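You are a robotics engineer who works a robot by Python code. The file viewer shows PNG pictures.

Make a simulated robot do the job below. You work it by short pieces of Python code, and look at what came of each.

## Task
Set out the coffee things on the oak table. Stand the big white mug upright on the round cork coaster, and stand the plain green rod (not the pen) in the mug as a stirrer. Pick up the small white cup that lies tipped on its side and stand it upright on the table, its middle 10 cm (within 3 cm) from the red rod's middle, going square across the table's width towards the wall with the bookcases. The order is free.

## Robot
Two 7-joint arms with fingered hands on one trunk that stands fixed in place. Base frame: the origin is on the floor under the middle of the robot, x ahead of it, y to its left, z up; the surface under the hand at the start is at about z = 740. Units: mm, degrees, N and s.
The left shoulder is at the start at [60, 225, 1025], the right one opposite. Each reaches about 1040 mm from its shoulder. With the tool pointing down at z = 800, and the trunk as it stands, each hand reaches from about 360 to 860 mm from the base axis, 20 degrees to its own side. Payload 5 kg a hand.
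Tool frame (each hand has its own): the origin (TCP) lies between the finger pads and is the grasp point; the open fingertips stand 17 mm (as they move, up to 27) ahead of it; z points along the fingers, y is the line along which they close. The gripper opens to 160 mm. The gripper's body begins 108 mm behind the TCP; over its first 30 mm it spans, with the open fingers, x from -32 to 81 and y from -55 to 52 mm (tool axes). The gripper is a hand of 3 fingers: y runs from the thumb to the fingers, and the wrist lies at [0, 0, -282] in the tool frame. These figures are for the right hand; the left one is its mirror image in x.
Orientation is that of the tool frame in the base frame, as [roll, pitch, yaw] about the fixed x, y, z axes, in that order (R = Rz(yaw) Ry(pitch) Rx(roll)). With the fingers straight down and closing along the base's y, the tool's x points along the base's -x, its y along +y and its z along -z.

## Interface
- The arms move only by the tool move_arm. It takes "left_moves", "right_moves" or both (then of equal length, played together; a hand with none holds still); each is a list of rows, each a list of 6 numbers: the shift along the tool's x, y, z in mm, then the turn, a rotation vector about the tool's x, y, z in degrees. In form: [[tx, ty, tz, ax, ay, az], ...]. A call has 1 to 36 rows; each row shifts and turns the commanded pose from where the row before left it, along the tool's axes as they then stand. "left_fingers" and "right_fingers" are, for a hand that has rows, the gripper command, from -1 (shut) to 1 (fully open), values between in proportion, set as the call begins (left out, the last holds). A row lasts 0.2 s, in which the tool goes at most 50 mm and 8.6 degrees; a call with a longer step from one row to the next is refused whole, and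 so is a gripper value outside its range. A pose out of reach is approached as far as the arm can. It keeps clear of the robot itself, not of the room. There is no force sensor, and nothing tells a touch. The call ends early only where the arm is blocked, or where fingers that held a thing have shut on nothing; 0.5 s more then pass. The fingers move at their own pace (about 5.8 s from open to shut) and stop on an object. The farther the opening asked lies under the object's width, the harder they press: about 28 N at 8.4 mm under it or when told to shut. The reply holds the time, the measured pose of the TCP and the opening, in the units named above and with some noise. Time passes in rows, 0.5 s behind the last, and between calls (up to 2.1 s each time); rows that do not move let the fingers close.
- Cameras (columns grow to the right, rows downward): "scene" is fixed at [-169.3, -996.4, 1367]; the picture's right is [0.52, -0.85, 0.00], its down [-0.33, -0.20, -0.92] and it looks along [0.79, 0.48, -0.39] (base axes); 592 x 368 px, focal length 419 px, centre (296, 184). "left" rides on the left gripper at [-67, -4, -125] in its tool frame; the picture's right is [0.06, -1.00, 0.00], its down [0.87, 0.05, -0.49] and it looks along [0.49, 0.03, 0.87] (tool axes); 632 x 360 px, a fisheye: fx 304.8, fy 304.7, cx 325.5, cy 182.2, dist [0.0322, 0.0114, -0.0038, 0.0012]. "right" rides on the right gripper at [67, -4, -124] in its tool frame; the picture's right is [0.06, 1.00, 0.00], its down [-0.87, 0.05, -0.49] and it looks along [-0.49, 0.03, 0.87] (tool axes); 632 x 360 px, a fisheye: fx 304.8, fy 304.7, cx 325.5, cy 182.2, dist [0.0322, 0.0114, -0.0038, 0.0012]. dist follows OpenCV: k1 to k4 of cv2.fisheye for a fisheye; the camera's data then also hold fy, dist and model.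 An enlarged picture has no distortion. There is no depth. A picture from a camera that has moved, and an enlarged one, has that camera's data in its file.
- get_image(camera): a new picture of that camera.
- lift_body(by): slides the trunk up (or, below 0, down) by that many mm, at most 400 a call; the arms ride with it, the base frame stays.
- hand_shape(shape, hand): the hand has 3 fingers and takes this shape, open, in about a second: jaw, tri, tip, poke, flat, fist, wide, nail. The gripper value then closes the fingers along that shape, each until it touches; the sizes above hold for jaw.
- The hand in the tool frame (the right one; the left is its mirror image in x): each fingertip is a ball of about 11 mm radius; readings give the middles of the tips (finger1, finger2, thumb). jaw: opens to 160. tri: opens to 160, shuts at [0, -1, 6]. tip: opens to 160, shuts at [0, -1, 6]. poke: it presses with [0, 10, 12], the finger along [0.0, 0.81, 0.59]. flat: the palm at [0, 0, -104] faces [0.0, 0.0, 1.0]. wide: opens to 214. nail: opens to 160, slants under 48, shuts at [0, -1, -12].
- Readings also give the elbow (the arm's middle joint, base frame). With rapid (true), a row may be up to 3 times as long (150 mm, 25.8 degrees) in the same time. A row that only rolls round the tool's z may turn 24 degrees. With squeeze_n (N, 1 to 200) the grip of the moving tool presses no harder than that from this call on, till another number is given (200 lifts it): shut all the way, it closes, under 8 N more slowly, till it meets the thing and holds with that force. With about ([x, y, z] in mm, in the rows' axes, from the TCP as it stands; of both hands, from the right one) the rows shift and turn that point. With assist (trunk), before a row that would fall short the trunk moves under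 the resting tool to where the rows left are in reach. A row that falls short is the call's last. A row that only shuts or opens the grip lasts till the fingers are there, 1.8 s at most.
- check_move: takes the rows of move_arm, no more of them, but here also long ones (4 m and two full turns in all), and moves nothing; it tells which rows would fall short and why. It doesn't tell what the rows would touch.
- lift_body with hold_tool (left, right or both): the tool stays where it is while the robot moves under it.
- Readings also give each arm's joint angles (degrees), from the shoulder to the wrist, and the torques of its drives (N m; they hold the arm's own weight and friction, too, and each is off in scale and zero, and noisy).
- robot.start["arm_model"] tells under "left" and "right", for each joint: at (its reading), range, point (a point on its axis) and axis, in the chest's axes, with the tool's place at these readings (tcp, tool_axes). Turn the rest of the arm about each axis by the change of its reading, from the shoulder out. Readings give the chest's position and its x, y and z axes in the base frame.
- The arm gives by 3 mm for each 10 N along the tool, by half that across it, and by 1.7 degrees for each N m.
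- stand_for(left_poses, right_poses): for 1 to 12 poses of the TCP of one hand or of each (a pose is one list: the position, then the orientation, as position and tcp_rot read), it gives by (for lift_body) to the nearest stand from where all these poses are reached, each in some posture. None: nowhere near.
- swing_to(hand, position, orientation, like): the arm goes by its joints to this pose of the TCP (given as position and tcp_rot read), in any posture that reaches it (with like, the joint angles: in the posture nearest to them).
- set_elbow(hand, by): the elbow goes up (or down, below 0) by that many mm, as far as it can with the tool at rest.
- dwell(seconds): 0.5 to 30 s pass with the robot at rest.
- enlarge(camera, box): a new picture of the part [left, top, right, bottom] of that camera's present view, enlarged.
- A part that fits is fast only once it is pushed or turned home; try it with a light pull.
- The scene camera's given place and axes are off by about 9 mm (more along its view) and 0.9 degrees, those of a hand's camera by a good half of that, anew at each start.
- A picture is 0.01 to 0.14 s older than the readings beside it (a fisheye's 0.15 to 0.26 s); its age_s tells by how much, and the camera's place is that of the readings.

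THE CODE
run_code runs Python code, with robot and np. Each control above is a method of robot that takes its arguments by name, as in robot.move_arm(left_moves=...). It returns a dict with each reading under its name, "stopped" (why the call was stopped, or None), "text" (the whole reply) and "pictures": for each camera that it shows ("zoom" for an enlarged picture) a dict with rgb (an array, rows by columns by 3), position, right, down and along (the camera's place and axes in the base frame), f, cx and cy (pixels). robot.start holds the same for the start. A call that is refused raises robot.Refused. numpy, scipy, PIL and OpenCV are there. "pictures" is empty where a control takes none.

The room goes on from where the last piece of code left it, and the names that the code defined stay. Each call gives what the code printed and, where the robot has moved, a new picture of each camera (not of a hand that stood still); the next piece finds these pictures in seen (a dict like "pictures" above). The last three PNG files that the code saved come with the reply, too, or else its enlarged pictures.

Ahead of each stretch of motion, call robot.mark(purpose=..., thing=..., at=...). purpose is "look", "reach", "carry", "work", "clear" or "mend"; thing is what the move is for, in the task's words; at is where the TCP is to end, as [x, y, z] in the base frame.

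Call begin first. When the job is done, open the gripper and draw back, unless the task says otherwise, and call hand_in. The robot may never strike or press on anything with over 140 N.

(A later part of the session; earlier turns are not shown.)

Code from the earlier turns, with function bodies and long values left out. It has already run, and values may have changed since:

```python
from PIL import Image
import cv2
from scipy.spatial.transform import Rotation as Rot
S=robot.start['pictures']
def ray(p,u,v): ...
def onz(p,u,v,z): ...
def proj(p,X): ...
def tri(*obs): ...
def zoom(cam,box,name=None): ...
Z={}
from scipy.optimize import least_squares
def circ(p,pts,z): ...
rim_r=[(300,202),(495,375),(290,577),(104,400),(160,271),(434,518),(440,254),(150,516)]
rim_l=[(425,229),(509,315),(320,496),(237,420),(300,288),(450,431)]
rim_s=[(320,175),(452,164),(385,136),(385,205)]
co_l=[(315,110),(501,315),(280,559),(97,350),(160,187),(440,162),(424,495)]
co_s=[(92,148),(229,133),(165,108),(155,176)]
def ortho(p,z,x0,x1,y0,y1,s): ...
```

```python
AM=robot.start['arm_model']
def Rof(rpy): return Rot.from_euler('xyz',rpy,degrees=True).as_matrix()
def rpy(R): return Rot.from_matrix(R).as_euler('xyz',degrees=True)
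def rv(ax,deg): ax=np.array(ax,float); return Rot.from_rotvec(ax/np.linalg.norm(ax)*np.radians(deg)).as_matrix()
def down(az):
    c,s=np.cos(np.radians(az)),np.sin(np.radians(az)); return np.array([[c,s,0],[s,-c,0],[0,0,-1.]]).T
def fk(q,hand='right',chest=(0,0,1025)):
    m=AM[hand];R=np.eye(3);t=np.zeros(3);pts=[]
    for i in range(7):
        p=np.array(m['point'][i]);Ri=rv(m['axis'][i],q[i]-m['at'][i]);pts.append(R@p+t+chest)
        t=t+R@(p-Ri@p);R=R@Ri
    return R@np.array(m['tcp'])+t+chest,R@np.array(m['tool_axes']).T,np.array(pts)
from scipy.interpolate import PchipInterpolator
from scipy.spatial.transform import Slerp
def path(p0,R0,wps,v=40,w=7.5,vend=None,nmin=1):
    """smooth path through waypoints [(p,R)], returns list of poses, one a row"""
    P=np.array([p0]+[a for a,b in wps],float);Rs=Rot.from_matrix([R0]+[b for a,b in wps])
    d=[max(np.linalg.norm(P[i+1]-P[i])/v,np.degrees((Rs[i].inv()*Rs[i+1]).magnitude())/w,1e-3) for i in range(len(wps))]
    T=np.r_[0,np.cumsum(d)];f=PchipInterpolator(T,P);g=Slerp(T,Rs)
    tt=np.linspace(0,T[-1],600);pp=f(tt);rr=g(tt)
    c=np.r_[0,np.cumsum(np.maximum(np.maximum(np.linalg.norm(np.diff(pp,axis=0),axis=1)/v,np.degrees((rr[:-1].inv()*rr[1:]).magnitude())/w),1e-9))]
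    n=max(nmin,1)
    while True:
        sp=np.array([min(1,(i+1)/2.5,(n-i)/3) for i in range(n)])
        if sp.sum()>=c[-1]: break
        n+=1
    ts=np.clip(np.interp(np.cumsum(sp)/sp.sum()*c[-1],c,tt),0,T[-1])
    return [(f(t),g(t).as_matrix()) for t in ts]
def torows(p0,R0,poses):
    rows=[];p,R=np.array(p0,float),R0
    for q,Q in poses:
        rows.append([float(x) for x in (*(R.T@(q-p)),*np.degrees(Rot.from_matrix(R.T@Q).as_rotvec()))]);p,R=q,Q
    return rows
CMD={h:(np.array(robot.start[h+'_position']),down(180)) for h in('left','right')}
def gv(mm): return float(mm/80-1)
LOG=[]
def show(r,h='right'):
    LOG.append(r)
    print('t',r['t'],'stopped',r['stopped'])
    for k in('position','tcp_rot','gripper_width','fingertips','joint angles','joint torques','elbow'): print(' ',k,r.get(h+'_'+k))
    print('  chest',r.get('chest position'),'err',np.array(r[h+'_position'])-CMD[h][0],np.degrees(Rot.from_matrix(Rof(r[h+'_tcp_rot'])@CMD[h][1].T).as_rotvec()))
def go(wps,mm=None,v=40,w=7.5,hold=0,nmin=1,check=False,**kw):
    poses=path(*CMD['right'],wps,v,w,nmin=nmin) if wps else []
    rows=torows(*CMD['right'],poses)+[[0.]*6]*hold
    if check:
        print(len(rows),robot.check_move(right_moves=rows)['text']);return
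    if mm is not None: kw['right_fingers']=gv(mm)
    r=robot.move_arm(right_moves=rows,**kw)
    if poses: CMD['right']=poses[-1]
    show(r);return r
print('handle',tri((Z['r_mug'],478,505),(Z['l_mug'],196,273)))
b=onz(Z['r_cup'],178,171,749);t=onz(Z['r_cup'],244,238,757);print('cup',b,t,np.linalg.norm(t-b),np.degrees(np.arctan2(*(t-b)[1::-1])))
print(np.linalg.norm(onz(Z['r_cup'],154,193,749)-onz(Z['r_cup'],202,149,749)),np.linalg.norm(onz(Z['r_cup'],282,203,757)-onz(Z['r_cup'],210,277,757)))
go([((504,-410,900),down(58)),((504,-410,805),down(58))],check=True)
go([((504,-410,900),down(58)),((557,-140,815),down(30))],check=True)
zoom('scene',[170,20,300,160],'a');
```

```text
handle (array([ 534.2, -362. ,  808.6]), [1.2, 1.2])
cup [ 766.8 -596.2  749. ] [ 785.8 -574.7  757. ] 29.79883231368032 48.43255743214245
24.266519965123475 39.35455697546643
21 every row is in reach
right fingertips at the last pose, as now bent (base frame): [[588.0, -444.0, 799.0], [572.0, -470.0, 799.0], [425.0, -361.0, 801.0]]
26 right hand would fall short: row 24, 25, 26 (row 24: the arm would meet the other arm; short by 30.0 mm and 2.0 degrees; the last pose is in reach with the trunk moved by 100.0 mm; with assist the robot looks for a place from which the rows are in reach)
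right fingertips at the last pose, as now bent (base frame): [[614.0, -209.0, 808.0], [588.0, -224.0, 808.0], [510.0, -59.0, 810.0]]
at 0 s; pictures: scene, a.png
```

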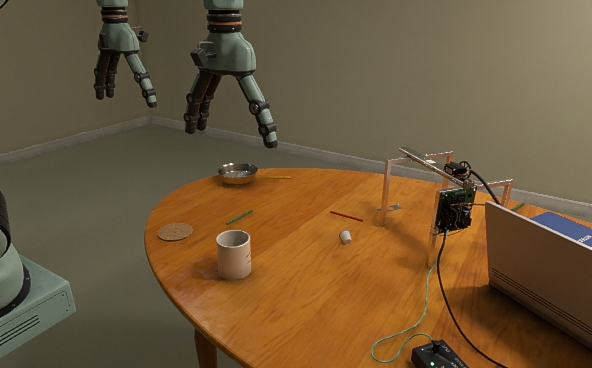

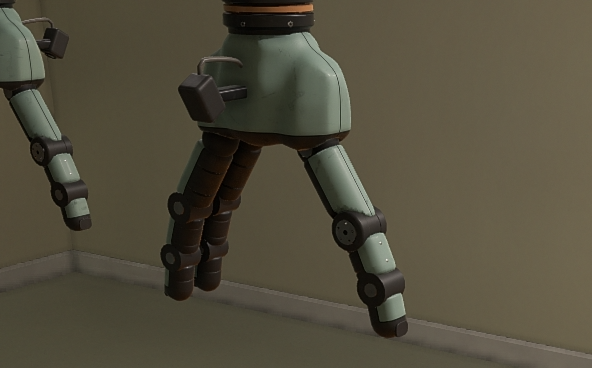

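```python
pr=path(*CMD['right'],[((504,-410,900),down(58))],40,8)
pl=path(*CMD['left'],[((510,190,1130),down(250))],40,8,nmin=len(pr))
rr=torows(*CMD['right'],pr);rl=torows(*CMD['left'],pl)
c=robot.check_move(left_moves=rl,right_moves=rr);print(len(rr),c['text'])
if 'every row is in reach' in c['text']:
    robot.mark(purpose='reach',thing='big white mug',at=[504,-410,805])
    r=robot.move_arm(left_moves=rl,right_moves=rr,right_fingers=gv(116))
    CMD['right']=pr[-1];CMD['left']=pl[-1];show(r);show(r,'left')
```

```text
18 every row is in reach
left fingertips at the last pose, as now bent (base frame): [[431.0, 236.0, 1124.0], [421.0, 208.0, 1124.0], [598.0, 159.0, 1125.0]]
right fingertips at the last pose, as now bent (base frame): [[588.0, -444.0, 894.0], [572.0, -469.0, 894.0], [426.0, -360.0, 896.0]]
t 4.1 stopped None
  position [503.4, -408.8, 901.0]
  tcp_rot [-179.8, -0.1, 57.9]
  gripper_width 115.4
  fingertips [[14.9, 68.0, 7.1], [-15.2, 68.8, 6.7], [-0.5, -70.6, 5.3]]
  joint angles [16.7, 15.6, 1.9, 108.5, -41.8, 62.6, 14.9]
  joint torques [-4.52, -17.66, 3.97, -7.22, 0.12, -0.14, 0.0]
  elbow [200.1, -390.4, 1364.5]
  chest [0.0, 0.9, 1025.2] err [-0.6  1.2  1. ] [ 0.2  0.1 -0.1]
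t 4.1 stopped None
  position [512.3, 190.2, 1130.3]
  tcp_rot [179.9, 0.0, -109.8]
  gripper_width 160.0
  fingertips [[-14.6, 91.4, 6.6], [14.6, 91.0, 6.1], [0.1, -91.7, 5.3]]
  joint angles [-39.7, 13.8, -24.4, 88.4, -45.4, 102.2, 145.9]
  joint torques [-6.25, -10.9, 2.17, -9.79, -0.16, 0.1, -0.17]
  elbow [170.8, 289.2, 1405.4]
  chest [0.0, 0.9, 1025.2] err [2.3 0.2 0.3] [0.  0.1 0.2]
at 4 s; pictures: scene, right, left
```

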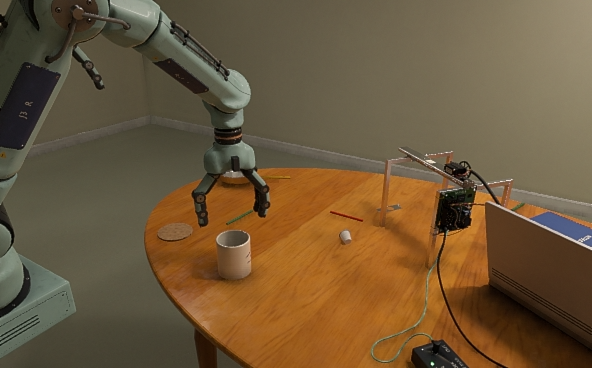

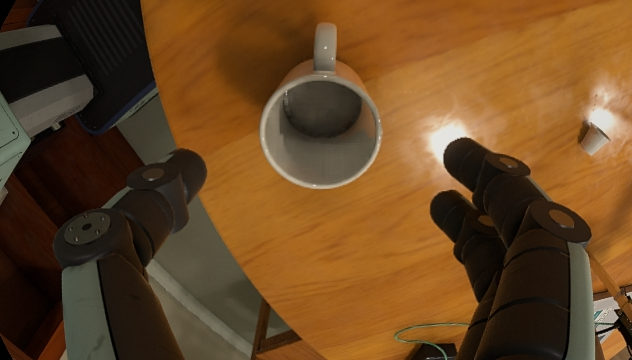

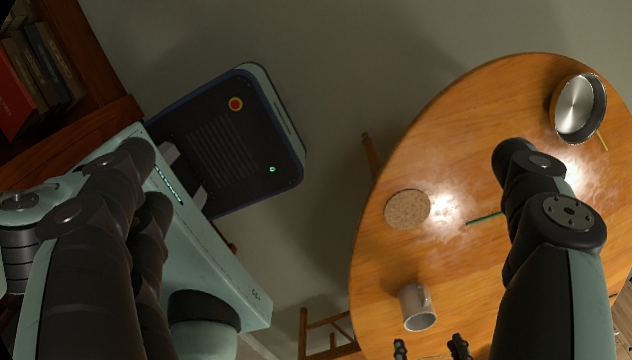

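```python
V1=dict(seen)
Z['r1_mug']=zoom('right',[245,45,395,195],'a')
Z['r1_cup']=zoom('right',[565,108,625,168],'b')
Z['l1']=zoom('left',[370,180,520,360],'c')
print({k:v for k,v in Z['r1_cup'].items() if k!='rgb'})
```

```text
{'position': array([ 536.3, -352.6, 1024.3]), 'right': array([ 0.9, -0.5, -0. ]), 'down': array([-0.4, -0.8,  0.5]), 'along': array([-0.2, -0.4, -0.9]), 'f': 1365.4, 'cx': -1321.5, 'cy': 597.1, 'age_s': 0.221}
at 4 s; pictures: a.png, b.png, c.png
```

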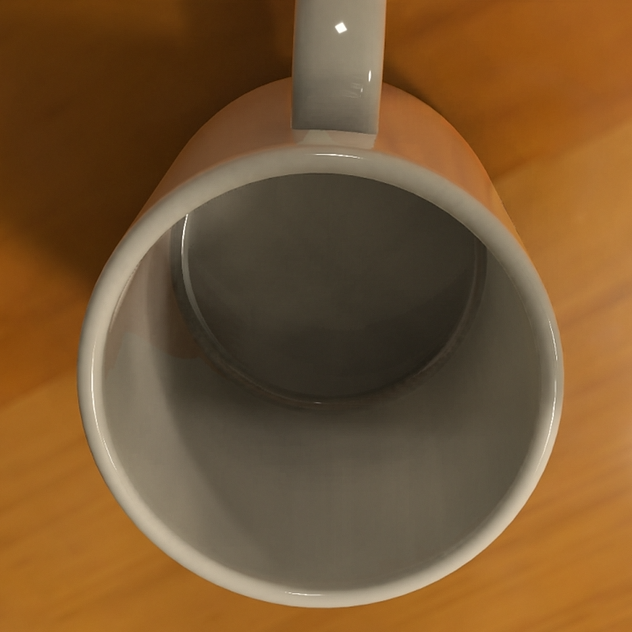

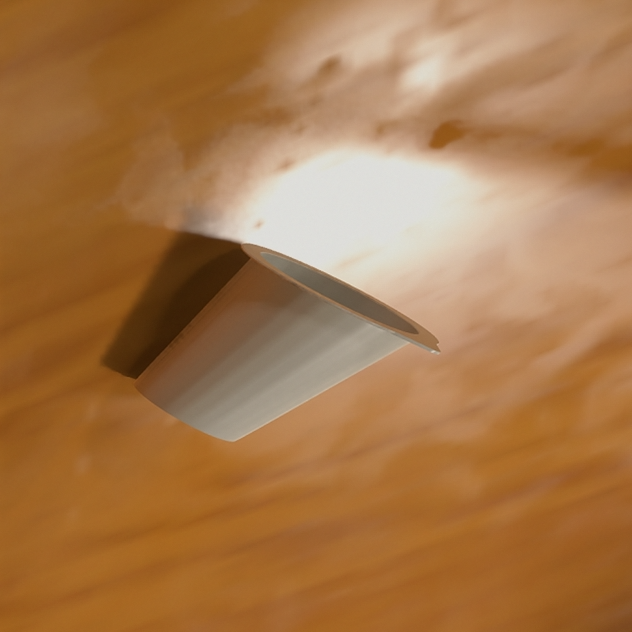

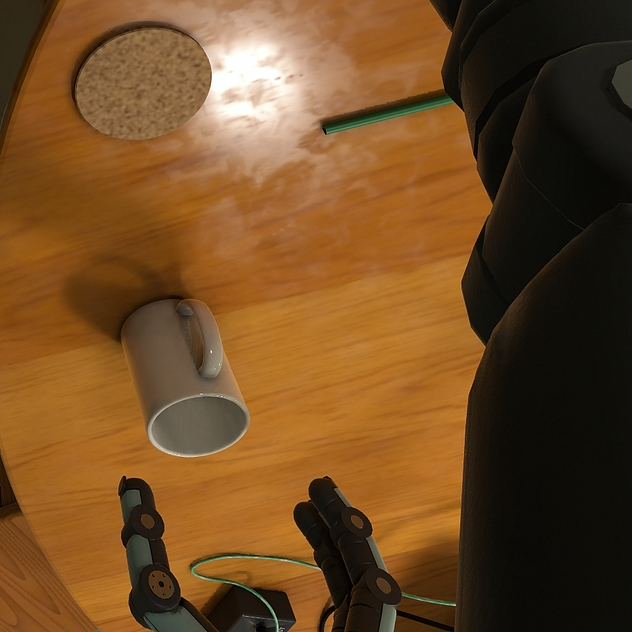

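```python
rim1=[(330,146),(563,385),(320,607),(78,375),(150,211),(500,221),(150,535),(490,540)]
rimL1=[(146,432),(249,418),(200,393),(192,457)]
for z in (828,832,836,840): print(z,circ(Z['r1_mug'],rim1,z),circ(Z['r_mug'],rim_r,z)[0],circ(Z['l1'],rimL1,z)[0],circ(Z['l_mug'],rim_l,z)[0])
for z in (740,745): print(circ(Z['l1'],[(76,92),(212,74),(155,27),(132,139)],z))
print(tri((Z['r_cup'],178,171),(Z['r1_cup'],185,410)),tri((Z['r_cup'],244,238),(Z['r1_cup'],338,293)))
print(tri((Z['r_grod'],338,176),(Z['l1'],324,129)))
```

```text
828 (array([ 497.4, -415.7,   42.2]), np.float64(0.18712948801503546)) [ 504.1 -409.2   41.3] [ 500.1 -428.6   42.5] [ 504.5 -415.9   41.6]
832 (array([ 498.2, -414.4,   41.4]), np.float64(0.1833163552994952)) [ 502.8 -410.    40.9] [ 500.5 -422.2   42.1] [ 505.4 -412.5   41.2]
836 (array([ 499. , -413.1,   40.5]), np.float64(0.17950322258396523)) [ 501.5 -410.7   40.5] [ 500.8 -415.8   41.7] [ 506.3 -409.1   40.8]
840 (array([ 499.8, -411.8,   39.7]), np.float64(0.17569008986842582)) [ 500.1 -411.4   40.1] [ 501.2 -409.4   41.3] [ 507.1 -405.7   40.4]
(array([ 555. , -146.1,   51. ]), np.float64(0.2485342452308778))
(array([ 554.8, -142.2,   50.5]), np.float64(0.24611800718660695))
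(array([ 759.9, -594.4,  757.3]), [0.2, 0.2]) (array([ 778.1, -573.1,  766.1]), [0.0, 0.0])
(array([ 671.9, -239.9,  741.8]), [0.1, 0.1])
at 4 s; pictures: none, as the robot has not moved
```

```python
robot.mark(purpose='reach',thing='big white mug',at=[500.5,-412,808])
r=go([((500.5,-412,808),down(58))],v=30)
r=go([],mm=0,hold=1,squeeze_n=25)
```

```text
t 5.6 stopped None
  position [500.1, -412.1, 807.4]
  tcp_rot [179.2, -0.2, 57.7]
  gripper_width 121.5
  fingertips [[14.8, 68.4, 7.7], [-15.2, 66.2, 7.1], [-0.5, -70.6, 5.3]]
  joint angles [20.1, 22.8, 1.1, 113.9, -43.1, 46.3, 24.4]
  joint torques [-4.92, -16.56, 4.08, -4.13, 0.33, -0.03, -0.08]
  elbow [241.3, -410.5, 1339.2]
  chest [1.2, 0.3, 1024.1] err [-0.4 -0.1 -0.6] [-0.3 -0.8 -0.3]
t 11.1 stopped None
  position [499.3, -412.5, 807.5]
  tcp_rot [-179.9, -0.1, 58.0]
  gripper_width 21.5
  fingertips [[14.8, 57.5, 7.0], [-14.9, 3.3, 5.3], [-0.1, -4.0, 1.7]]
  joint angles [20.4, 23.3, 1.4, 113.1, -42.7, 47.7, 23.0]
  joint torques [-5.05, -18.75, 3.94, -5.84, 0.1, 0.0, 0.01]
  elbow [241.3, -407.7, 1334.6]
  chest [1.2, 0.3, 1024.5] err [-1.2 -0.5 -0.5] [0.1 0.  0. ]
at 11 s; pictures: scene, right
```

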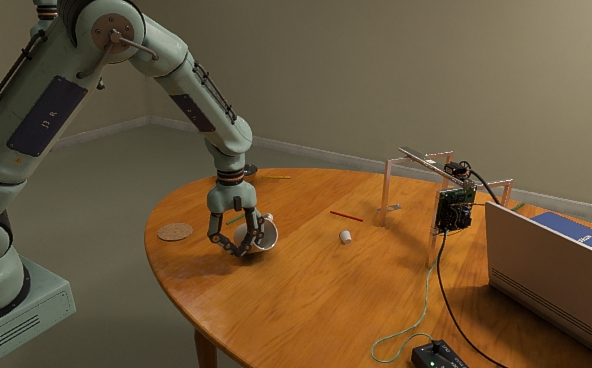

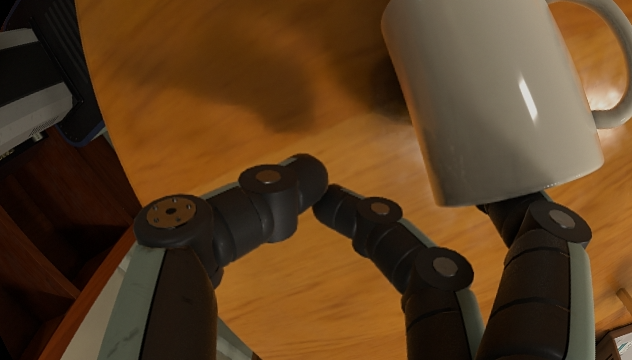

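```python
print(LOG[-2]['text']);print(LOG[-1]['text']);print(LOG[-2]['pictures'].keys())
ims=[p['rgb'] for p in LOG[-2]['pictures'].values()]
if ims:
    W=max(i.shape[1] for i in ims)
    im=np.vstack([np.pad(i,((0,0),(0,W-i.shape[1]),(0,0))) for i in ims]);Image.fromarray(im).resize((W*2,im.shape[0]*2),Image.LANCZOS).save('a.png')
Z['s2']=zoom('scene',[195,185,305,285],'b')
Z['l2']=zoom('left',[385,270,485,360],'c')
```

```text
t: 5.6
left_position: [511.4, 190.5, 1131.4]
left_tcp_rot: [179.8, 0.0, -109.8]
left_gripper_width: 160.0
left_shape: jaw
left_fingertips: [[-14.6, 91.4, 6.6], [14.6, 91.0, 6.1], [0.1, -91.7, 5.3]]
left_joint angles: [-39.7, 13.8, -24.4, 88.3, -45.5, 102.4, 145.8]
left_joint torques: [-6.46, -10.72, 2.24, -9.86, -0.01, 0.1, -0.19]
left_elbow: [169.8, 291.8, 1402.9]
right_position: [500.1, -412.1, 807.4]
right_tcp_rot: [179.2, -0.2, 57.7]
right_gripper_width: 121.5
right_shape: jaw
right_fingertips: [[14.8, 68.4, 7.7], [-15.2, 66.2, 7.1], [-0.5, -70.6, 5.3]]
right_joint angles: [20.1, 22.8, 1.1, 113.9, -43.1, 46.3, 24.4]
right_joint torques: [-4.92, -16.56, 4.08, -4.13, 0.33, -0.03, -0.08]
right_elbow: [241.3, -410.5, 1339.2]
right joints allow a turn about the tool's z of: [290.0, -210.0]
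trunk travel left (down, up): [-413.0, 177.0]
chest position: [1.2, 0.3, 1024.1]
chest axes: [[1.0, 0.0005, 0.0], [-0.0005, 1.0, 0.0001], [0.0, -0.0001, 1.0]]
t: 11.1
left_position: [512.1, 190.0, 1131.1]
left_tcp_rot: [179.8, 0.0, -109.8]
left_gripper_width: 160.0
left_shape: jaw
left_fingertips: [[-14.6, 91.4, 6.6], [14.6, 91.0, 6.1], [0.1, -91.7, 5.3]]
left_joint angles: [-39.7, 13.9, -24.4, 88.3, -45.5, 102.3, 145.9]
left_joint torques: [-5.79, -11.84, 2.06, -9.58, -0.04, 0.03, -0.14]
left_elbow: [172.7, 289.6, 1405.0]
right_position: [499.3, -412.5, 807.5]
right_tcp_rot: [-179.9, -0.1, 58.0]
right_gripper_width: 21.5
right_shape: jaw
right_fingertips: [[14.8, 57.5, 7.0], [-14.9, 3.3, 5.3], [-0.1, -4.0, 1.7]]
right_joint angles: [20.4, 23.3, 1.4, 113.1, -42.7, 47.7, 23.0]
right_joint torques: [-5.05, -18.75, 3.94, -5.84, 0.1, 0.0, 0.01]
right_elbow: [241.3, -407.7, 1334.6]
right joints allow a turn about the tool's z of: [290.0, -210.0]
trunk travel left (down, up): [-413.0, 177.0]
chest position: [1.2, 0.3, 1024.5]
chest axes: [[1.0, 0.0, -0.0001], [0.0, 1.0, 0.0001], [0.0001, -0.0001, 1.0]]
dict_keys([])
at 13 s; pictures: b.png, c.png
```

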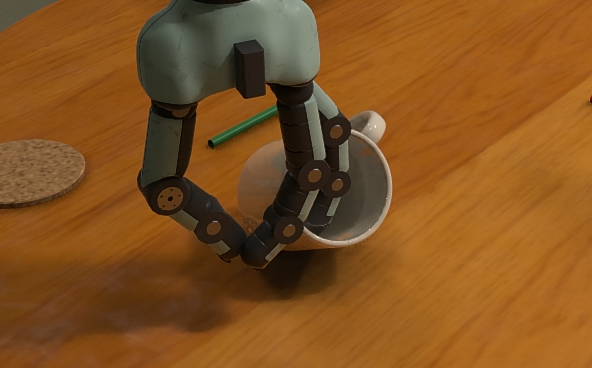

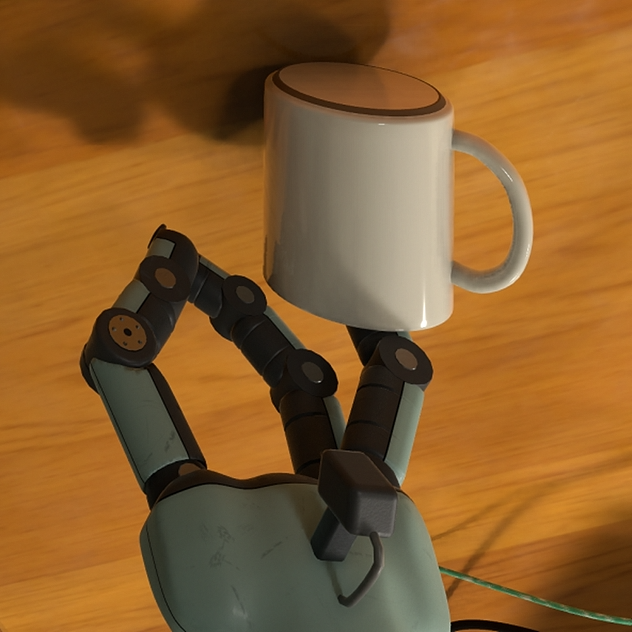

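```python
print(np.array(torows(*pr[-1],path(*pr[-1],[((500.5,-412,808),down(58))],30,7.5))))
for r_ in (LOG[0],LOG[2],LOG[3]):
    p_,R_,_=fk(r_['right_joint angles']);print(p_,rpy(R_))
V2={c:robot.get_image(camera=c)['pictures'][c] for c in('scene','right','left')}
Z['r2']=zoom('right',[370,0,632,262],'a')
Z['s2']=zoom('scene',[225,205,295,265],'b')
Z['l2']=zoom('left',[405,265,480,340],'c')
```

```text
[[-0.4 -0.2 11.5  0.   0.  -0. ]
 [-0.9 -0.5 23.   0.   0.  -0. ]
 [-1.1 -0.6 28.7  0.   0.  -0. ]
 [-0.7 -0.4 19.2  0.   0.  -0. ]
 [-0.4 -0.2  9.6  0.   0.  -0. ]]
[ 503.  -408.8  900.1] [-179.8   -0.    57.9]
[ 500.6 -411.6  808.5] [179.1  -0.2  57.7]
[ 499.9 -411.1  807.6] [-179.9   -0.1   58. ]
at 16 s; pictures: a.png, b.png, c.png
```

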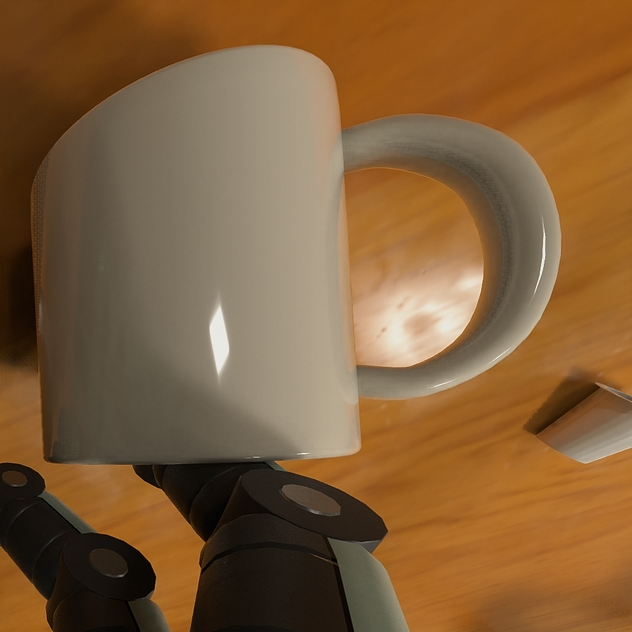

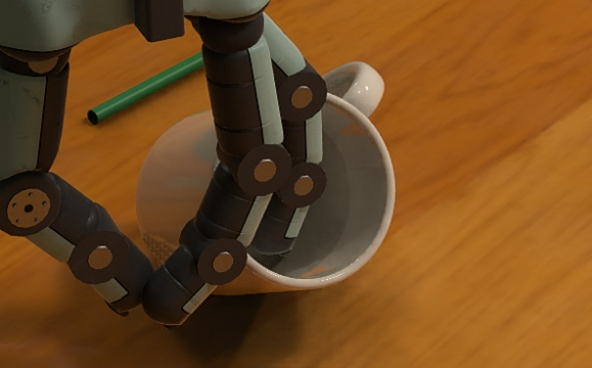

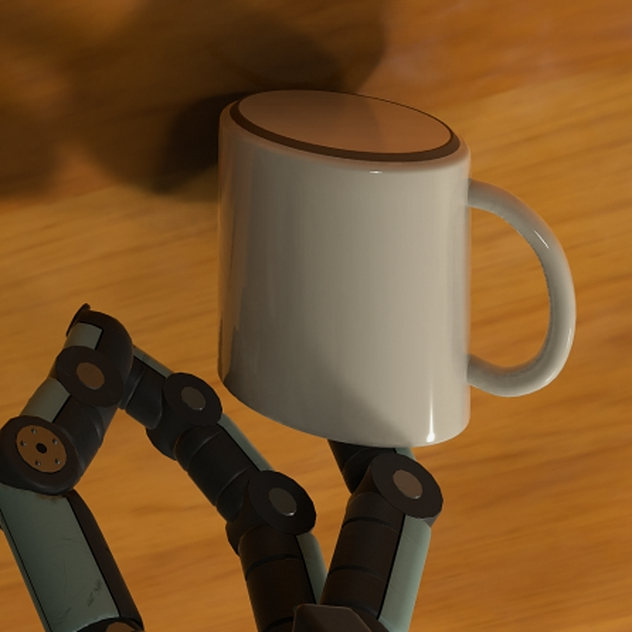

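```python
def corr(p,e):
    M=np.array([p['right'],p['down'],p['along']]).T
    M2=M@Rot.from_rotvec(np.radians(e[3:])).as_matrix()
    q=dict(p);q['position']=np.array(p['position'])+M@e[:3];q['right'],q['down'],q['along']=M2.T;return q
PT=[('gn','right',Z['r_grod'],338,176),('gn','scene',Z['s_grod'],166,258),('gn','left',Z['l1'],324,129),
('gf','right',Z['r_grod'],216,473),('gf','scene',Z['s_grod'],418,126),
('ra','right',Z['r_cup'],248,485),('ra','scene',Z['s_cup'],415,147),('rb','right',Z['r_cup'],565,498),('rb','scene',Z['s_cup'],186,84),
('cb','right',Z['r_cup'],178,171),('cb','scene',Z['s_cup'],310,295),('cb','right',Z['r1_cup'],185,410),
('ct','right',Z['r_cup'],244,238),('ct','scene',Z['s_cup'],287,243),('ct','right',Z['r1_cup'],338,293)]
CI=[('rim','right',Z['r_mug'],rim_r),('rim','left',Z['l_mug'],rim_l),('rim','scene',Z['s_mug'],[(320,175),(452,164),(385,138),(385,203)]),('rim','right',Z['r1_mug'],rim1),('rim','left',Z['l1'],rimL1),
('co','left',Z['l_coaster'],co_l),('co','scene',Z['s_mug'],co_s),('co','left',Z['l1'],[(76,92),(212,74),(155,27),(132,139)]),('co','right',S['right'],np.array([(1410,450),(1485,380),(1538,420),(1440,510),(1432,402)])/3)]
FIX=[]
def bundle():
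    names=sorted({a[0] for a in PT});cn=sorted({a[0] for a in CI});cams=['right','left','scene']
    x0=[0.]*18
    for n in names: x0+=list(tri(*[a[2:] for a in PT if a[0]==n])[0])
    for n in cn:
        a=[a for a in CI if a[0]==n][0];z=745 if n=='co' else 838;c=circ(a[2],a[3],z)[0];x0+=[c[0],c[1],z,c[2]]
    def un(x):
        E={c:x[6*i:6*i+6] for i,c in enumerate(cams)};P={n:x[18+3*i:21+3*i] for i,n in enumerate(names)};k=18+3*len(names)
        return E,P,{n:x[k+4*i:k+4*i+4] for i,n in enumerate(cn)}
    def res(x):
        E,P,C=un(x);o=[]
        for c in cams:
            s=1 if c=='scene' else .55;o+=list(E[c][:3]/(6*s))+list(E[c][3:]/(.6*s))
        for n,c,p,u,v in PT:
            O,d=ray(corr(p,E[c]),u,v);o+=list(np.cross(P[n]-O,d)/(.6+.0012*np.linalg.norm(P[n]-O)))
        for X,c,p,u,v,sg in FIX:
            O,d=ray(corr(p,E[c]),u,v);o+=list(np.cross(X-O,d)/sg)
        for n,c,p,pts in CI:
            q=corr(p,E[c])
            for u,v in pts: o.append((np.linalg.norm(onz(q,u,v,C[n][2])[:2]-C[n][:2])-C[n][3])/(3.5 if c=='scene' else 2))
        for n in('gf','ra','rb'): o.append((P[n][2]-P['gn'][2])/.4)
        return np.array(o)
    r=least_squares(res,x0);cov=np.sqrt(np.diag(np.linalg.inv(r.jac.T@r.jac)))
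    print('cost',r.cost,len(r.fun));return un(r.x),un(cov)
(E,PP,CC),sd=bundle();print(E,PP,CC,sd,sep='\n')
Z['r_tips']=zoom('right',[270,135,370,235],'a')
```

```text
cost 9.383998232930674 116
{'right': array([ 0.4, -1.8, -3.5, -0.3, -0.1,  0.2]), 'left': array([3.4, 2.8, 4. , 0.2, 0.1, 0.5]), 'scene': array([-1.2, -1.1,  2.6, -0.7,  0. , -0.6])}
{'cb': array([ 764.2, -597.8,  754.6]), 'ct': array([ 784.2, -577.2,  762. ]), 'gf': array([ 783.7, -252.5,  745.9]), 'gn': array([ 671.6, -240.7,  745.9]), 'ra': array([ 910.9, -580.5,  745.9]), 'rb': array([ 910.6, -468.5,  745.9])}
{'co': array([ 555.9, -143.7,  746.4,   50.1]), 'rim': array([ 500.5, -411.3,  838.3,   40.6])}
({'right': array([1.4, 1.8, 2.4, 0.2, 0.2, 0.2]), 'left': array([2.3, 2.2, 2.4, 0.2, 0.2, 0.2]), 'scene': array([5. , 4.7, 4.9, 0.2, 0.2, 0.2])}, {'cb': array([2.4, 2.1, 3.9]), 'ct': array([2.6, 2.1, 3.9]), 'gf': array([2.7, 2.3, 3.5]), 'gn': array([1.6, 1.6, 3.5]), 'ra': array([3.5, 2.5, 3.5]), 'rb': array([3.4, 2.4, 3.5])}, {'co': array([1.1, 1.2, 3.3, 0.5]), 'rim': array([0.9, 0.9, 2.9, 0.4])})
at 18 s; pictures: a.png
```

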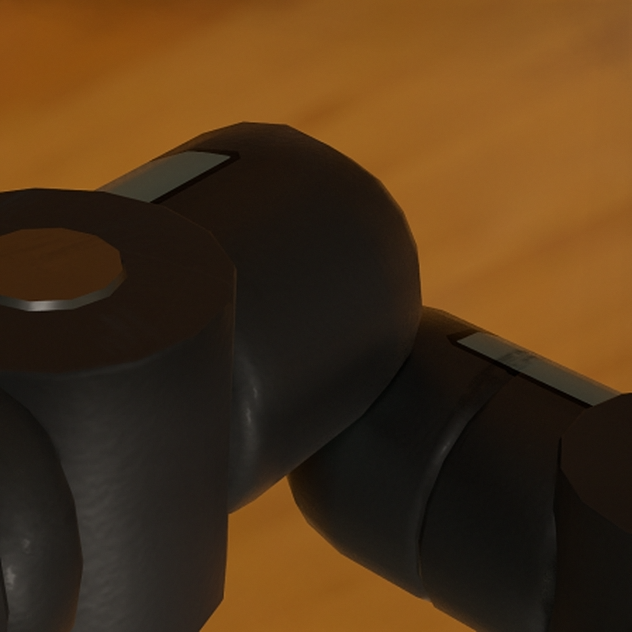

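```python
def axis(tilt,az): t,a=np.radians([tilt,az]);return np.array([np.sin(t)*np.cos(a),np.sin(t)*np.sin(a),np.cos(t)])
def ring(c,a,r,n=180):
    e=np.cross(a,[0.01,0.02,1.]) if abs(a[2])<.9 else np.cross(a,[1.,0,0]);e/=np.linalg.norm(e);f=np.cross(a,e);t=np.linspace(0,2*np.pi,n)[:,None]
    return c+r*(np.cos(t)*e+np.sin(t)*f)
def dpoly(uv,pt):
    a=uv[:-1];b=uv[1:];t=np.clip(((pt-a)*(b-a)).sum(1)/np.maximum(((b-a)**2).sum(1),1e-9),0,1);return np.linalg.norm(a+t[:,None]*(b-a)-pt,axis=1).min()
L2,S2,R2=corr(Z['l2'],E['left']),corr(Z['s2'],E['scene']),corr(Z['r2'],E['right'])
def resm(x):
    b=x[:3];a=axis(x[3],x[4]);H=x[5];rf=x[6];o=[]
    def onring(p,c,r,pts):
        uv=proj(p,ring(c,a,r));k=((c-p['position'])@p['along'])/p['f']
        return [dpoly(uv,np.array(q))*k for q in pts]
    def side(p,pts):
        out=[]
        for u,v in pts:
            O,d=ray(p,u,v);n=np.cross(d,a);out.append(abs((b-O)@n)/np.linalg.norm(n)-40.7)
        return out
    o+=onring(L2,b,rf,[(238,108),(300,90),(380,99),(451,137),(400,153),(300,141)])+side(L2,[(219,140),(218,370),(470,180),(468,400)])+onring(L2,b+a*H,39,[(260,411),(330,439),(420,447)])
    o+=onring(S2,b+a*(H-2),40.7,[(395,190),(350,103),(370,257),(310,289),(250,268)])
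    o+=side(R2,[(31,200),(43,450),(340,120),(360,440)])+onring(R2,b+a*H,39,[(100,463),(300,459)])
    return o
f=least_squares(resm,[600,-370,775,58,250,97,35]);print(f.x,f.fun)
MB=f.x[:3];MA=axis(*f.x[3:5]);MH=f.x[5]
rg=ring(MB+MA*1.5,MA,38.5);PIV=rg[rg[:,2].argmin()];print('pivot',PIV,'rim c',MB+MA*MH)
r=LOG[-1];p0,R0=CMD['right']
tips=np.array(r['right_fingertips'])@R0.T+p0;print(tips)
for t in tips: h=(t-MB)@MA;print('h',h,'rad',np.linalg.norm(t-MB-h*MA),t-MB-h*MA)
print('tool frame: base',R0.T@(MB-p0),'rim',R0.T@(MB+MA*MH-p0),'piv',R0.T@(PIV-p0))
def draw(p,curves,name,pts=()):
    im=p['rgb'].copy()
    for c in curves: cv2.polylines(im,[np.round(proj(p,c)*8).astype(np.int32)],False,(0,255,255),1,cv2.LINE_AA,3)
    for X,rad in pts:
        d=X-p['position'];cv2.polylines(im,[np.round(proj(p,ring(X,d/np.linalg.norm(d),rad))*8).astype(np.int32)],False,(255,0,255),1,cv2.LINE_AA,3)
    Image.fromarray(im).save(name+'.png')
for p,n in((L2,'a'),(S2,'b'),(R2,'c')): draw(p,[ring(MB,MA,37),ring(MB+MA*MH,MA,39)],n,[(t,11) for t in tips]+[(PIV,1)])
```

```text
[ 606.1 -370.1  774.9   60.7  244.8   97.6   34.4] [ 0.1  0.8  0.1  0.6  0.5  0.3 -0.2 -1.5  0.3  1.1  1.7  1.1  0.2  0.5
  0.3  0.6  0.5  0.6  1.4  1.7 -0.4  0.5  1.1  1.5]
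pivot [ 597.8 -388.5  742. ] rim c [ 569.9 -447.1  822.7]
[[ 557.1 -429.9  801. ]
 [ 495.4 -426.4  802.7]
 [ 497.1 -410.   806.3]]
h 78.17884722758617 rad 23.46430448182685 [-20.    1.9 -12.2]
h 99.12979833967938 rad 79.82457225819837 [-73.9  21.9 -20.7]
h 87.32686637459732 rad 82.73025727076167 [-76.6  29.  -11.3]
tool frame: base [91.5 67.4 33.1] rim [  7.   77.4 -14.7] piv [71.5 70.1 66. ]
at 18 s; pictures: a.png, b.png, c.png
```

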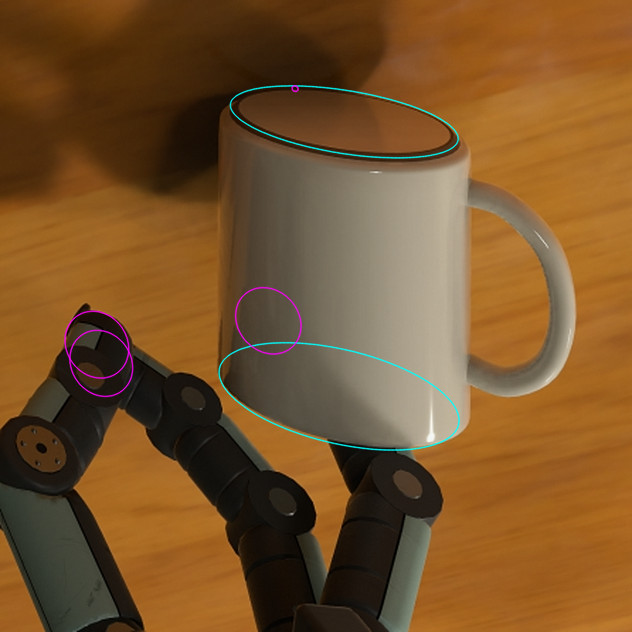

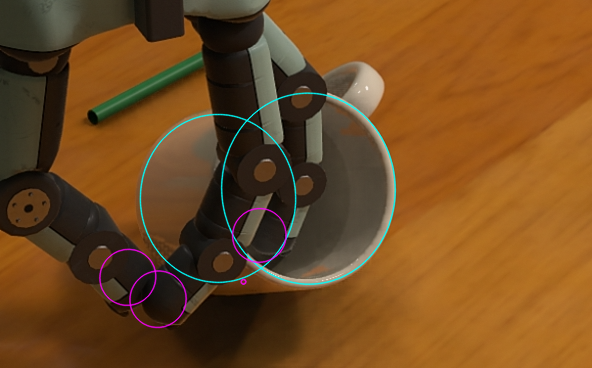

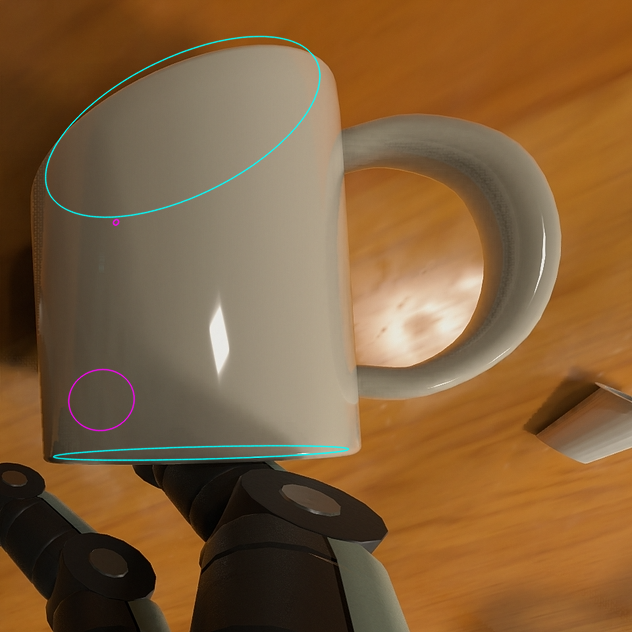

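```python
axr=np.cross(MA,[0,0,1.]);axr/=np.linalg.norm(axr)
p0,R0=CMD['right']
wps=[(PIV+rv(axr,a)@(p0-PIV),rv(axr,a)@R0) for a in (7,14,21,28)]
print(wps[-1][0]);go(wps,w=3,check=True)
robot.mark(purpose='mend',thing='big white mug',at=[float(x) for x in wps[-1][0]])
r=go(wps,w=3)
```

```text
[ 516.8 -377.3  829.7]
12 every row is in reach
right fingertips at the last pose, as now bent (base frame): [[575.0, -400.0, 821.0], [513.0, -393.0, 832.0], [510.0, -375.0, 827.0]]
t 22.7 stopped None
  position [516.8, -376.9, 830.8]
  tcp_rot [176.5, 28.0, 57.1]
  gripper_width 16.9
  fingertips [[15.7, 58.0, 6.2], [-15.0, 5.9, 6.1], [0.0, -4.7, 3.3]]
  joint angles [-5.2, 34.6, -8.5, 106.1, -67.4, 74.1, 42.2]
  joint torques [-5.67, -19.09, 2.19, -5.74, -0.34, 0.51, 0.12]
  elbow [319.2, -314.6, 1322.0]
  chest [1.2, 0.4, 1024.5] err [-0.   0.4  1.1] [-0.1  0.2 -0.1]
at 23 s; pictures: scene, right
```

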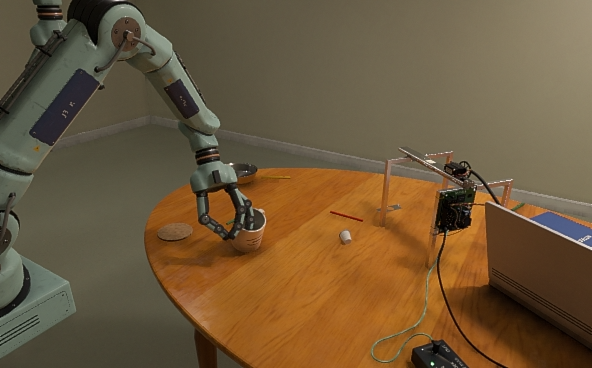

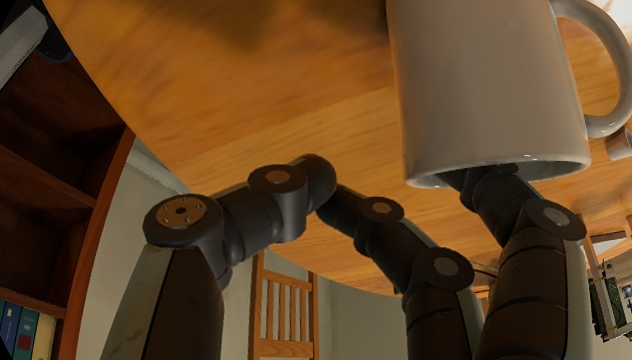

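```python
Z['r3']=zoom('right',[370,0,632,262],'a')
Z['s3']=zoom('scene',[215,200,285,260],'b')
Z['l3']=zoom('left',[400,260,475,335],'c')
```

```text
at 25 s; pictures: a.png, b.png, c.png
```

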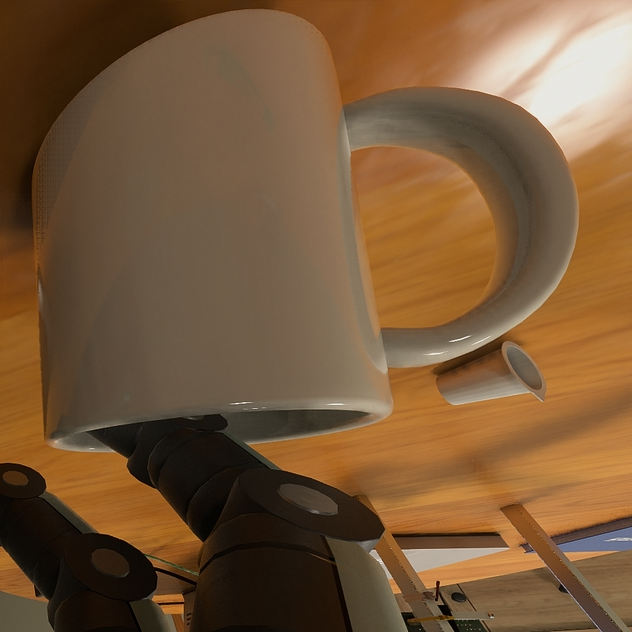

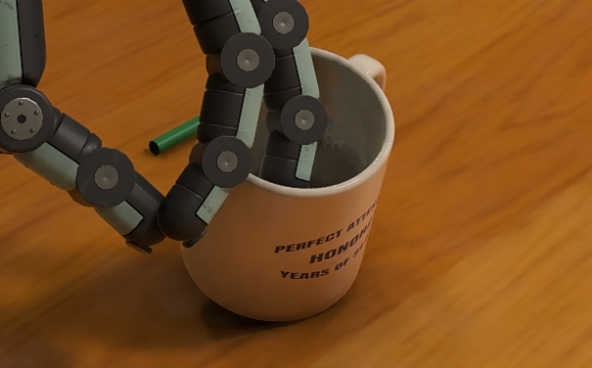

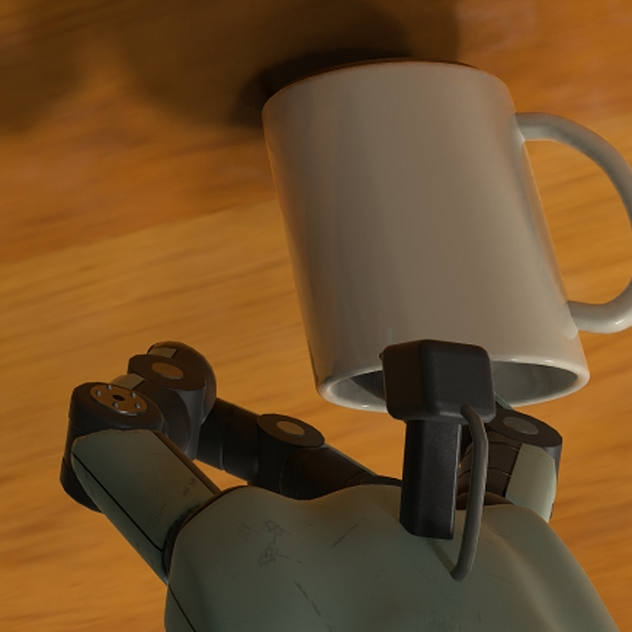

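```python
L3,S3,R3=corr(Z['l3'],E['left']),corr(Z['s3'],E['scene']),corr(Z['r3'],E['right'])
def fitmug(x0,rims,sides):
    def res(x):
        b=x[:3];a=axis(x[3],x[4]);o=[]
        for p,pts in rims:
            c=b+a*95;uv=proj(p,ring(c,a,39));k=((c-p['position'])@p['along'])/p['f'];o+=[dpoly(uv,np.array(q))*k for q in pts]
        for p,pts in sides:
            for u,v in pts:
                O,d=ray(p,u,v);n=np.cross(d,a);o.append(abs((b-O)@n)/np.linalg.norm(n)-41.3)
        return o
    f=least_squares(res,x0);print(f.x,f.fun);return f.x
x=fitmug([615,-365,760,28,255],[(L3,[(322,390),(585,378),(520,361),(370,408),(550,399)]),(S3,[(390,125),(340,59),(320,192),(260,183),(370,172)]),(R3,[(52,441),(388,410),(250,404),(300,436)])],
 [(L3,[(263,120),(315,380),(514,105),(586,360)]),(R3,[(33,190),(45,430),(338,90),(390,390)])])
MB=x[:3];MA=axis(*x[3:5]);rg=ring(MB+MA*1,MA,37.5);PIV=rg[rg[:,2].argmin()];print('pivot',PIV)
p0,R0=CMD['right'];tips=np.array(LOG[-1]['right_fingertips'])@R0.T+p0;print(tips)
for t in tips: h=(t-MB)@MA;print('h',h,'rad',np.linalg.norm(t-MB-h*MA),t-MB-h*MA)
axr=np.cross(MA,[0,0,1.]);Q=rv(axr,x[3]);print('upright centre',PIV+Q@(MB-PIV),'tip',PIV+Q@(tips[0]-PIV))
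```

```text
[ 613.1 -359.2  758.2   25.   241.4] [ 0.8  1.7  0.4  0.2  0.3  1.2  1.5  1.2  1.9  0.5  1.6  1.7  0.3  1.6
 -0.9 -1.5 -0.2  0.8  0.8  1.2 -1.  -0.7]
pivot [ 596.2 -389.1  743.2]
[[ 572.6 -398.3  820.2]
 [ 513.4 -394.1  831.7]
 [ 512.1 -376.3  826.5]]
h 78.90467145503207 rad 28.059986327584898 [-24.5  -9.8  -9.5]
h 99.75675450792725 rad 81.32496088737096 [-79.5   2.2 -16.9]
h 88.76516922898581 rad 85.3932586530532 [-83.   15.9 -12. ]
upright centre [ 614.6 -356.5  742.2] tip [ 589.1 -368.1  821.1]
at 25 s; pictures: none, as the robot has not moved
```

```python
t1=np.array(LOG[-1]['right_fingertips'][0]);sl=Slerp([0,1],Rot.from_matrix([R0,down(58)]))
wps=[]
for a,s in((8,.25),(16,.5),(25,.8)):
    R=sl(s).as_matrix();wps.append((PIV+rv(axr,a)@(tips[0]-PIV)-R@t1,R))
wps.append((np.array([595,-362,821])-down(58)@t1,down(58)))
robot.mark(purpose='mend',thing='big white mug',at=[float(x) for x in wps[-1][0]])
r=go(wps,v=6,w=3.5)
```

```text
t 27.6 stopped None
  position [535.4, -343.6, 828.4]
  tcp_rot [179.8, -0.1, 58.1]
  gripper_width 15.7
  fingertips [[15.0, 53.1, 7.0], [-15.0, 7.6, 5.4], [0.1, -7.0, 5.8]]
  joint angles [11.8, 25.5, 2.4, 110.2, -43.9, 52.1, 30.2]
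  joint torques [-5.2, -19.4, 4.08, -6.37, 0.08, -0.15, 0.02]
  elbow [264.1, -384.1, 1335.4]
  chest [0.9, 0.4, 1024.5] err [-2.1  1.   1.2] [-0.  -0.2  0.1]
at 28 s; pictures: scene, right
```

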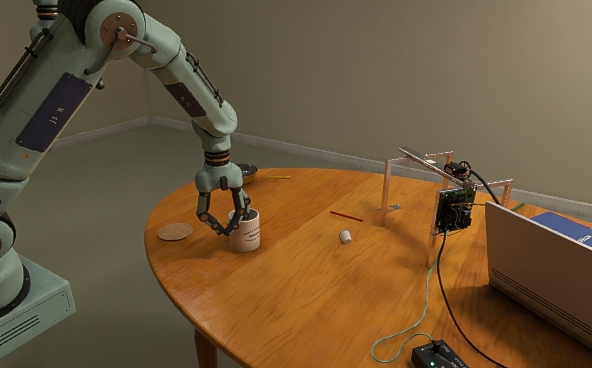

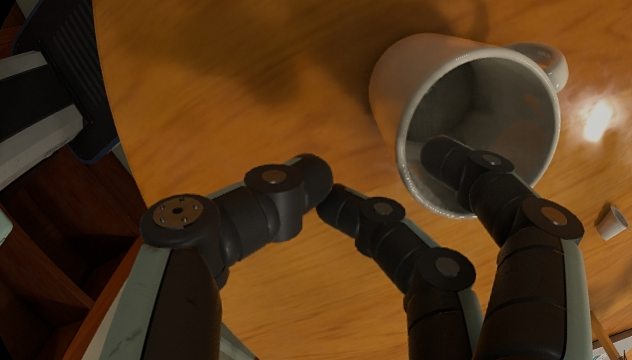

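```python
c,s_=circ(corr(seen['right'],E['right']),[(397,160),(430,80),(500,48),(550,80),(560,130),(460,218),(415,198)],838.3);print(c,s_)
assert np.hypot(c[0]-614,c[1]+357)<12
p0,R0=CMD['right']
robot.mark(purpose='mend',thing='big white mug',at=[float(c[0]),float(c[1]),890])
r=go([(p0+[4,0,40],R0),(p0+[15,-2,62],down(54)),((c[0],c[1],890),down(20))],mm=150,v=14,w=4)
```

```text
[ 611.  -359.4   41.8] 0.5828299354557763
t 31.1 stopped None
  position [608.7, -357.4, 890.7]
  tcp_rot [-180.0, 0.2, 19.9]
  gripper_width 150.1
  fingertips [[14.9, 86.0, 6.2], [-15.2, 86.6, 5.9], [-0.3, -87.0, 4.6]]
  joint angles [6.6, 29.5, -1.5, 91.1, -41.5, 69.0, 55.1]
  joint torques [-6.8, -21.06, 3.46, -7.73, -0.03, -0.13, 0.04]
  elbow [291.3, -365.3, 1327.2]
  chest [1.4, 0.4, 1024.5] err [-2.3  2.   0.7] [-0.1  0.2 -0.1]
at 31 s; pictures: scene, right
```

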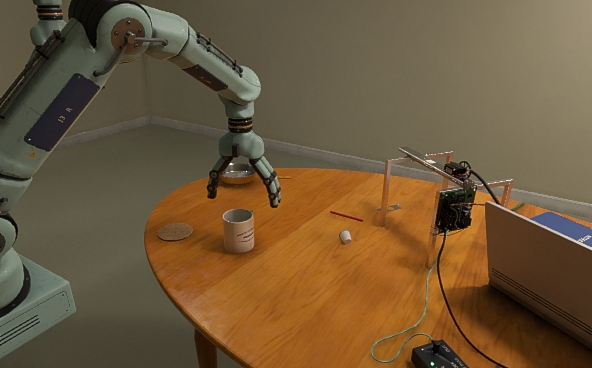

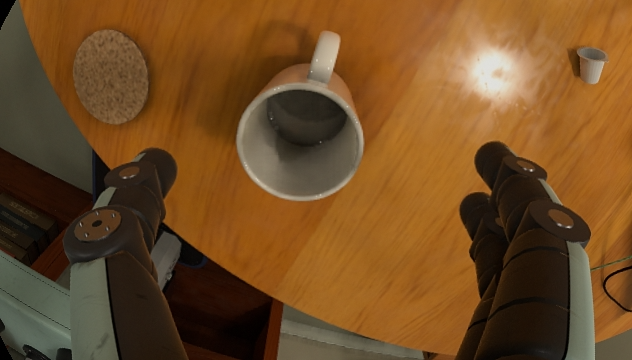

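```python
V4=dict(seen)
Z['r4_mug']=zoom('right',[225,60,375,210],'a')
Z['r4_cup']=zoom('right',[562,35,622,95],'b')
Z['r4_co']=zoom('right',[55,20,170,135],'c')
```

```text
at 31 s; pictures: a.png, b.png, c.png
```

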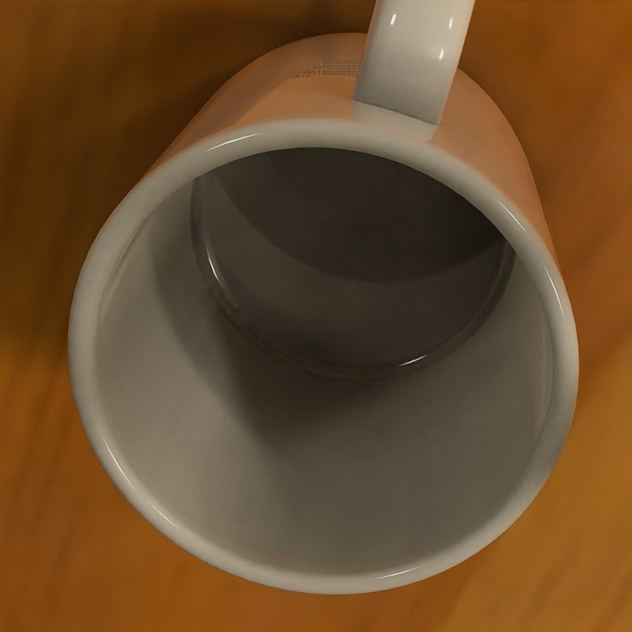

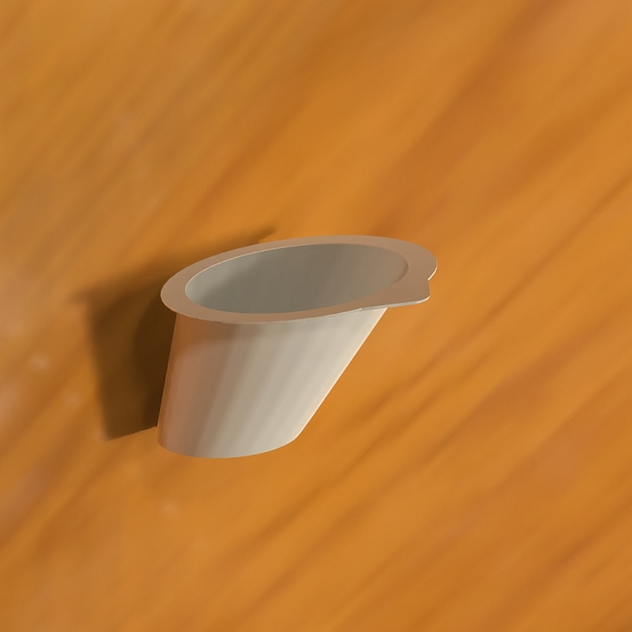

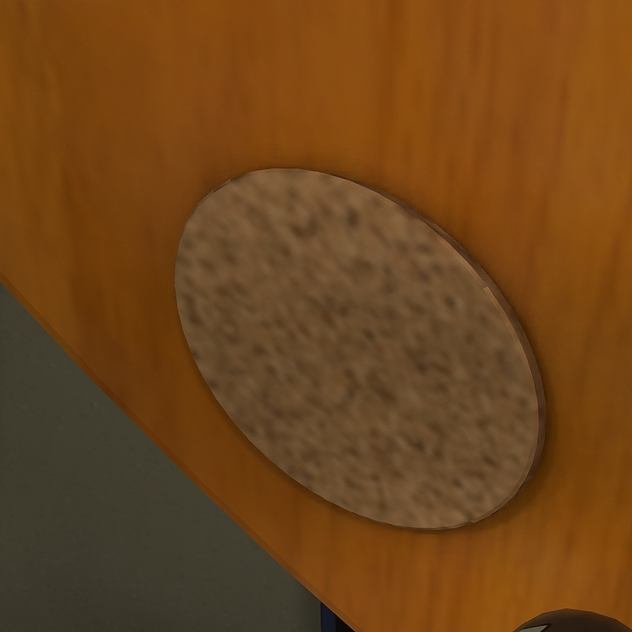

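```python
rim4=[(310,118),(579,365),(335,594),(68,345),(140,182),(500,190),(150,524),(510,528)]
CI.append(('co','right',Z['r4_co'],[(175,280),(280,169),(539,420),(430,528),(487,289),(250,443),(230,180)]))
PT+= [('ct','right',Z['r4_cup'],296,278),('cb','right',Z['r4_cup'],229,434),('ct','right',Z['r3'],523,368)]
(E,PP,CC),sd=bundle();print(E,PP,CC,sd[1],sep='\n')
print(circ(corr(Z['r4_mug'],E['right']),rim4,CC['rim'][2]))
print(fk(LOG[-1]['right_joint angles'])[0],CMD['right'][0],Z['r4_mug']['position'],V4['right']['position'],Z['r4_co']['position'])
```

```text
cost 13.563268976623052 132
{'right': array([-0. , -3.5,  0.3, -0.4,  0. ,  0.1]), 'left': array([3.3, 2.4, 5.1, 0.2, 0. , 0.4]), 'scene': array([-1.3, -0. ,  5.7, -0.7, -0. , -0.6])}
{'cb': array([ 762.3, -595.9,  754.2]), 'ct': array([ 783.6, -575.5,  760.6]), 'gf': array([ 783.2, -251.5,  744.4]), 'gn': array([ 671.3, -240. ,  744.4]), 'ra': array([ 910.2, -578.5,  744.4]), 'rb': array([ 909.9, -466.8,  744.4])}
{'co': array([ 556.1, -143. ,  745. ,   50.1]), 'rim': array([ 500.7, -411. ,  836.7,   40.4])}
{'cb': array([1.6, 1.5, 2.5]), 'ct': array([1.6, 1.3, 2.1]), 'gf': array([2.6, 2. , 2.6]), 'gn': array([1.5, 1.4, 2.5]), 'ra': array([3.2, 1.9, 2.6]), 'rb': array([3.2, 1.9, 2.6])}
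(array([ 598.1, -345.6,   40.8]), np.float64(0.0986046240680008))
[ 609.9 -357.5  891. ] [ 611.  -359.4  890. ] [ 671.9 -331.5 1015.1] [ 671.9 -331.5 1015.1] [ 671.9 -331.5 1015.1]
at 31 s; pictures: none, as the robot has not moved
```

```python
def sync(k=.6):
    r=LOG[-1];m=(np.array(r['right_position'])+fk(r['right_joint angles'],chest=(0,0,1025 if abs(r['chest position'][2]-1025)<2.5 else r['chest position'][2]))[0])/2
    CMD['right']=(CMD['right'][0]+k*(m-CMD['right'][0]),CMD['right'][1])
sync()
robot.mark(purpose='reach',thing='big white mug',at=[598,-345.6,803])
r=go([((599,-347,866),down(14)),((598,-345.6,803),down(10))],mm=130,v=16,w=4)
```

```text
t 33.2 stopped None
  position [599.5, -347.3, 802.3]
  tcp_rot [179.9, 0.2, 10.3]
  gripper_width 126.8
  fingertips [[14.7, 75.7, 5.7], [-14.7, 75.1, 5.8], [0.6, -77.1, 4.4]]
  joint angles [6.5, 34.9, -4.6, 97.8, -38.4, 54.2, 71.8]
  joint torques [-6.61, -21.44, 3.61, -7.16, 0.06, 0.04, -0.01]
  elbow [319.8, -362.9, 1302.8]
  chest [1.2, 0.3, 1024.6] err [ 1.5 -1.7 -0.7] [-0.1  0.2  0.3]
at 33 s; pictures: scene, right
```

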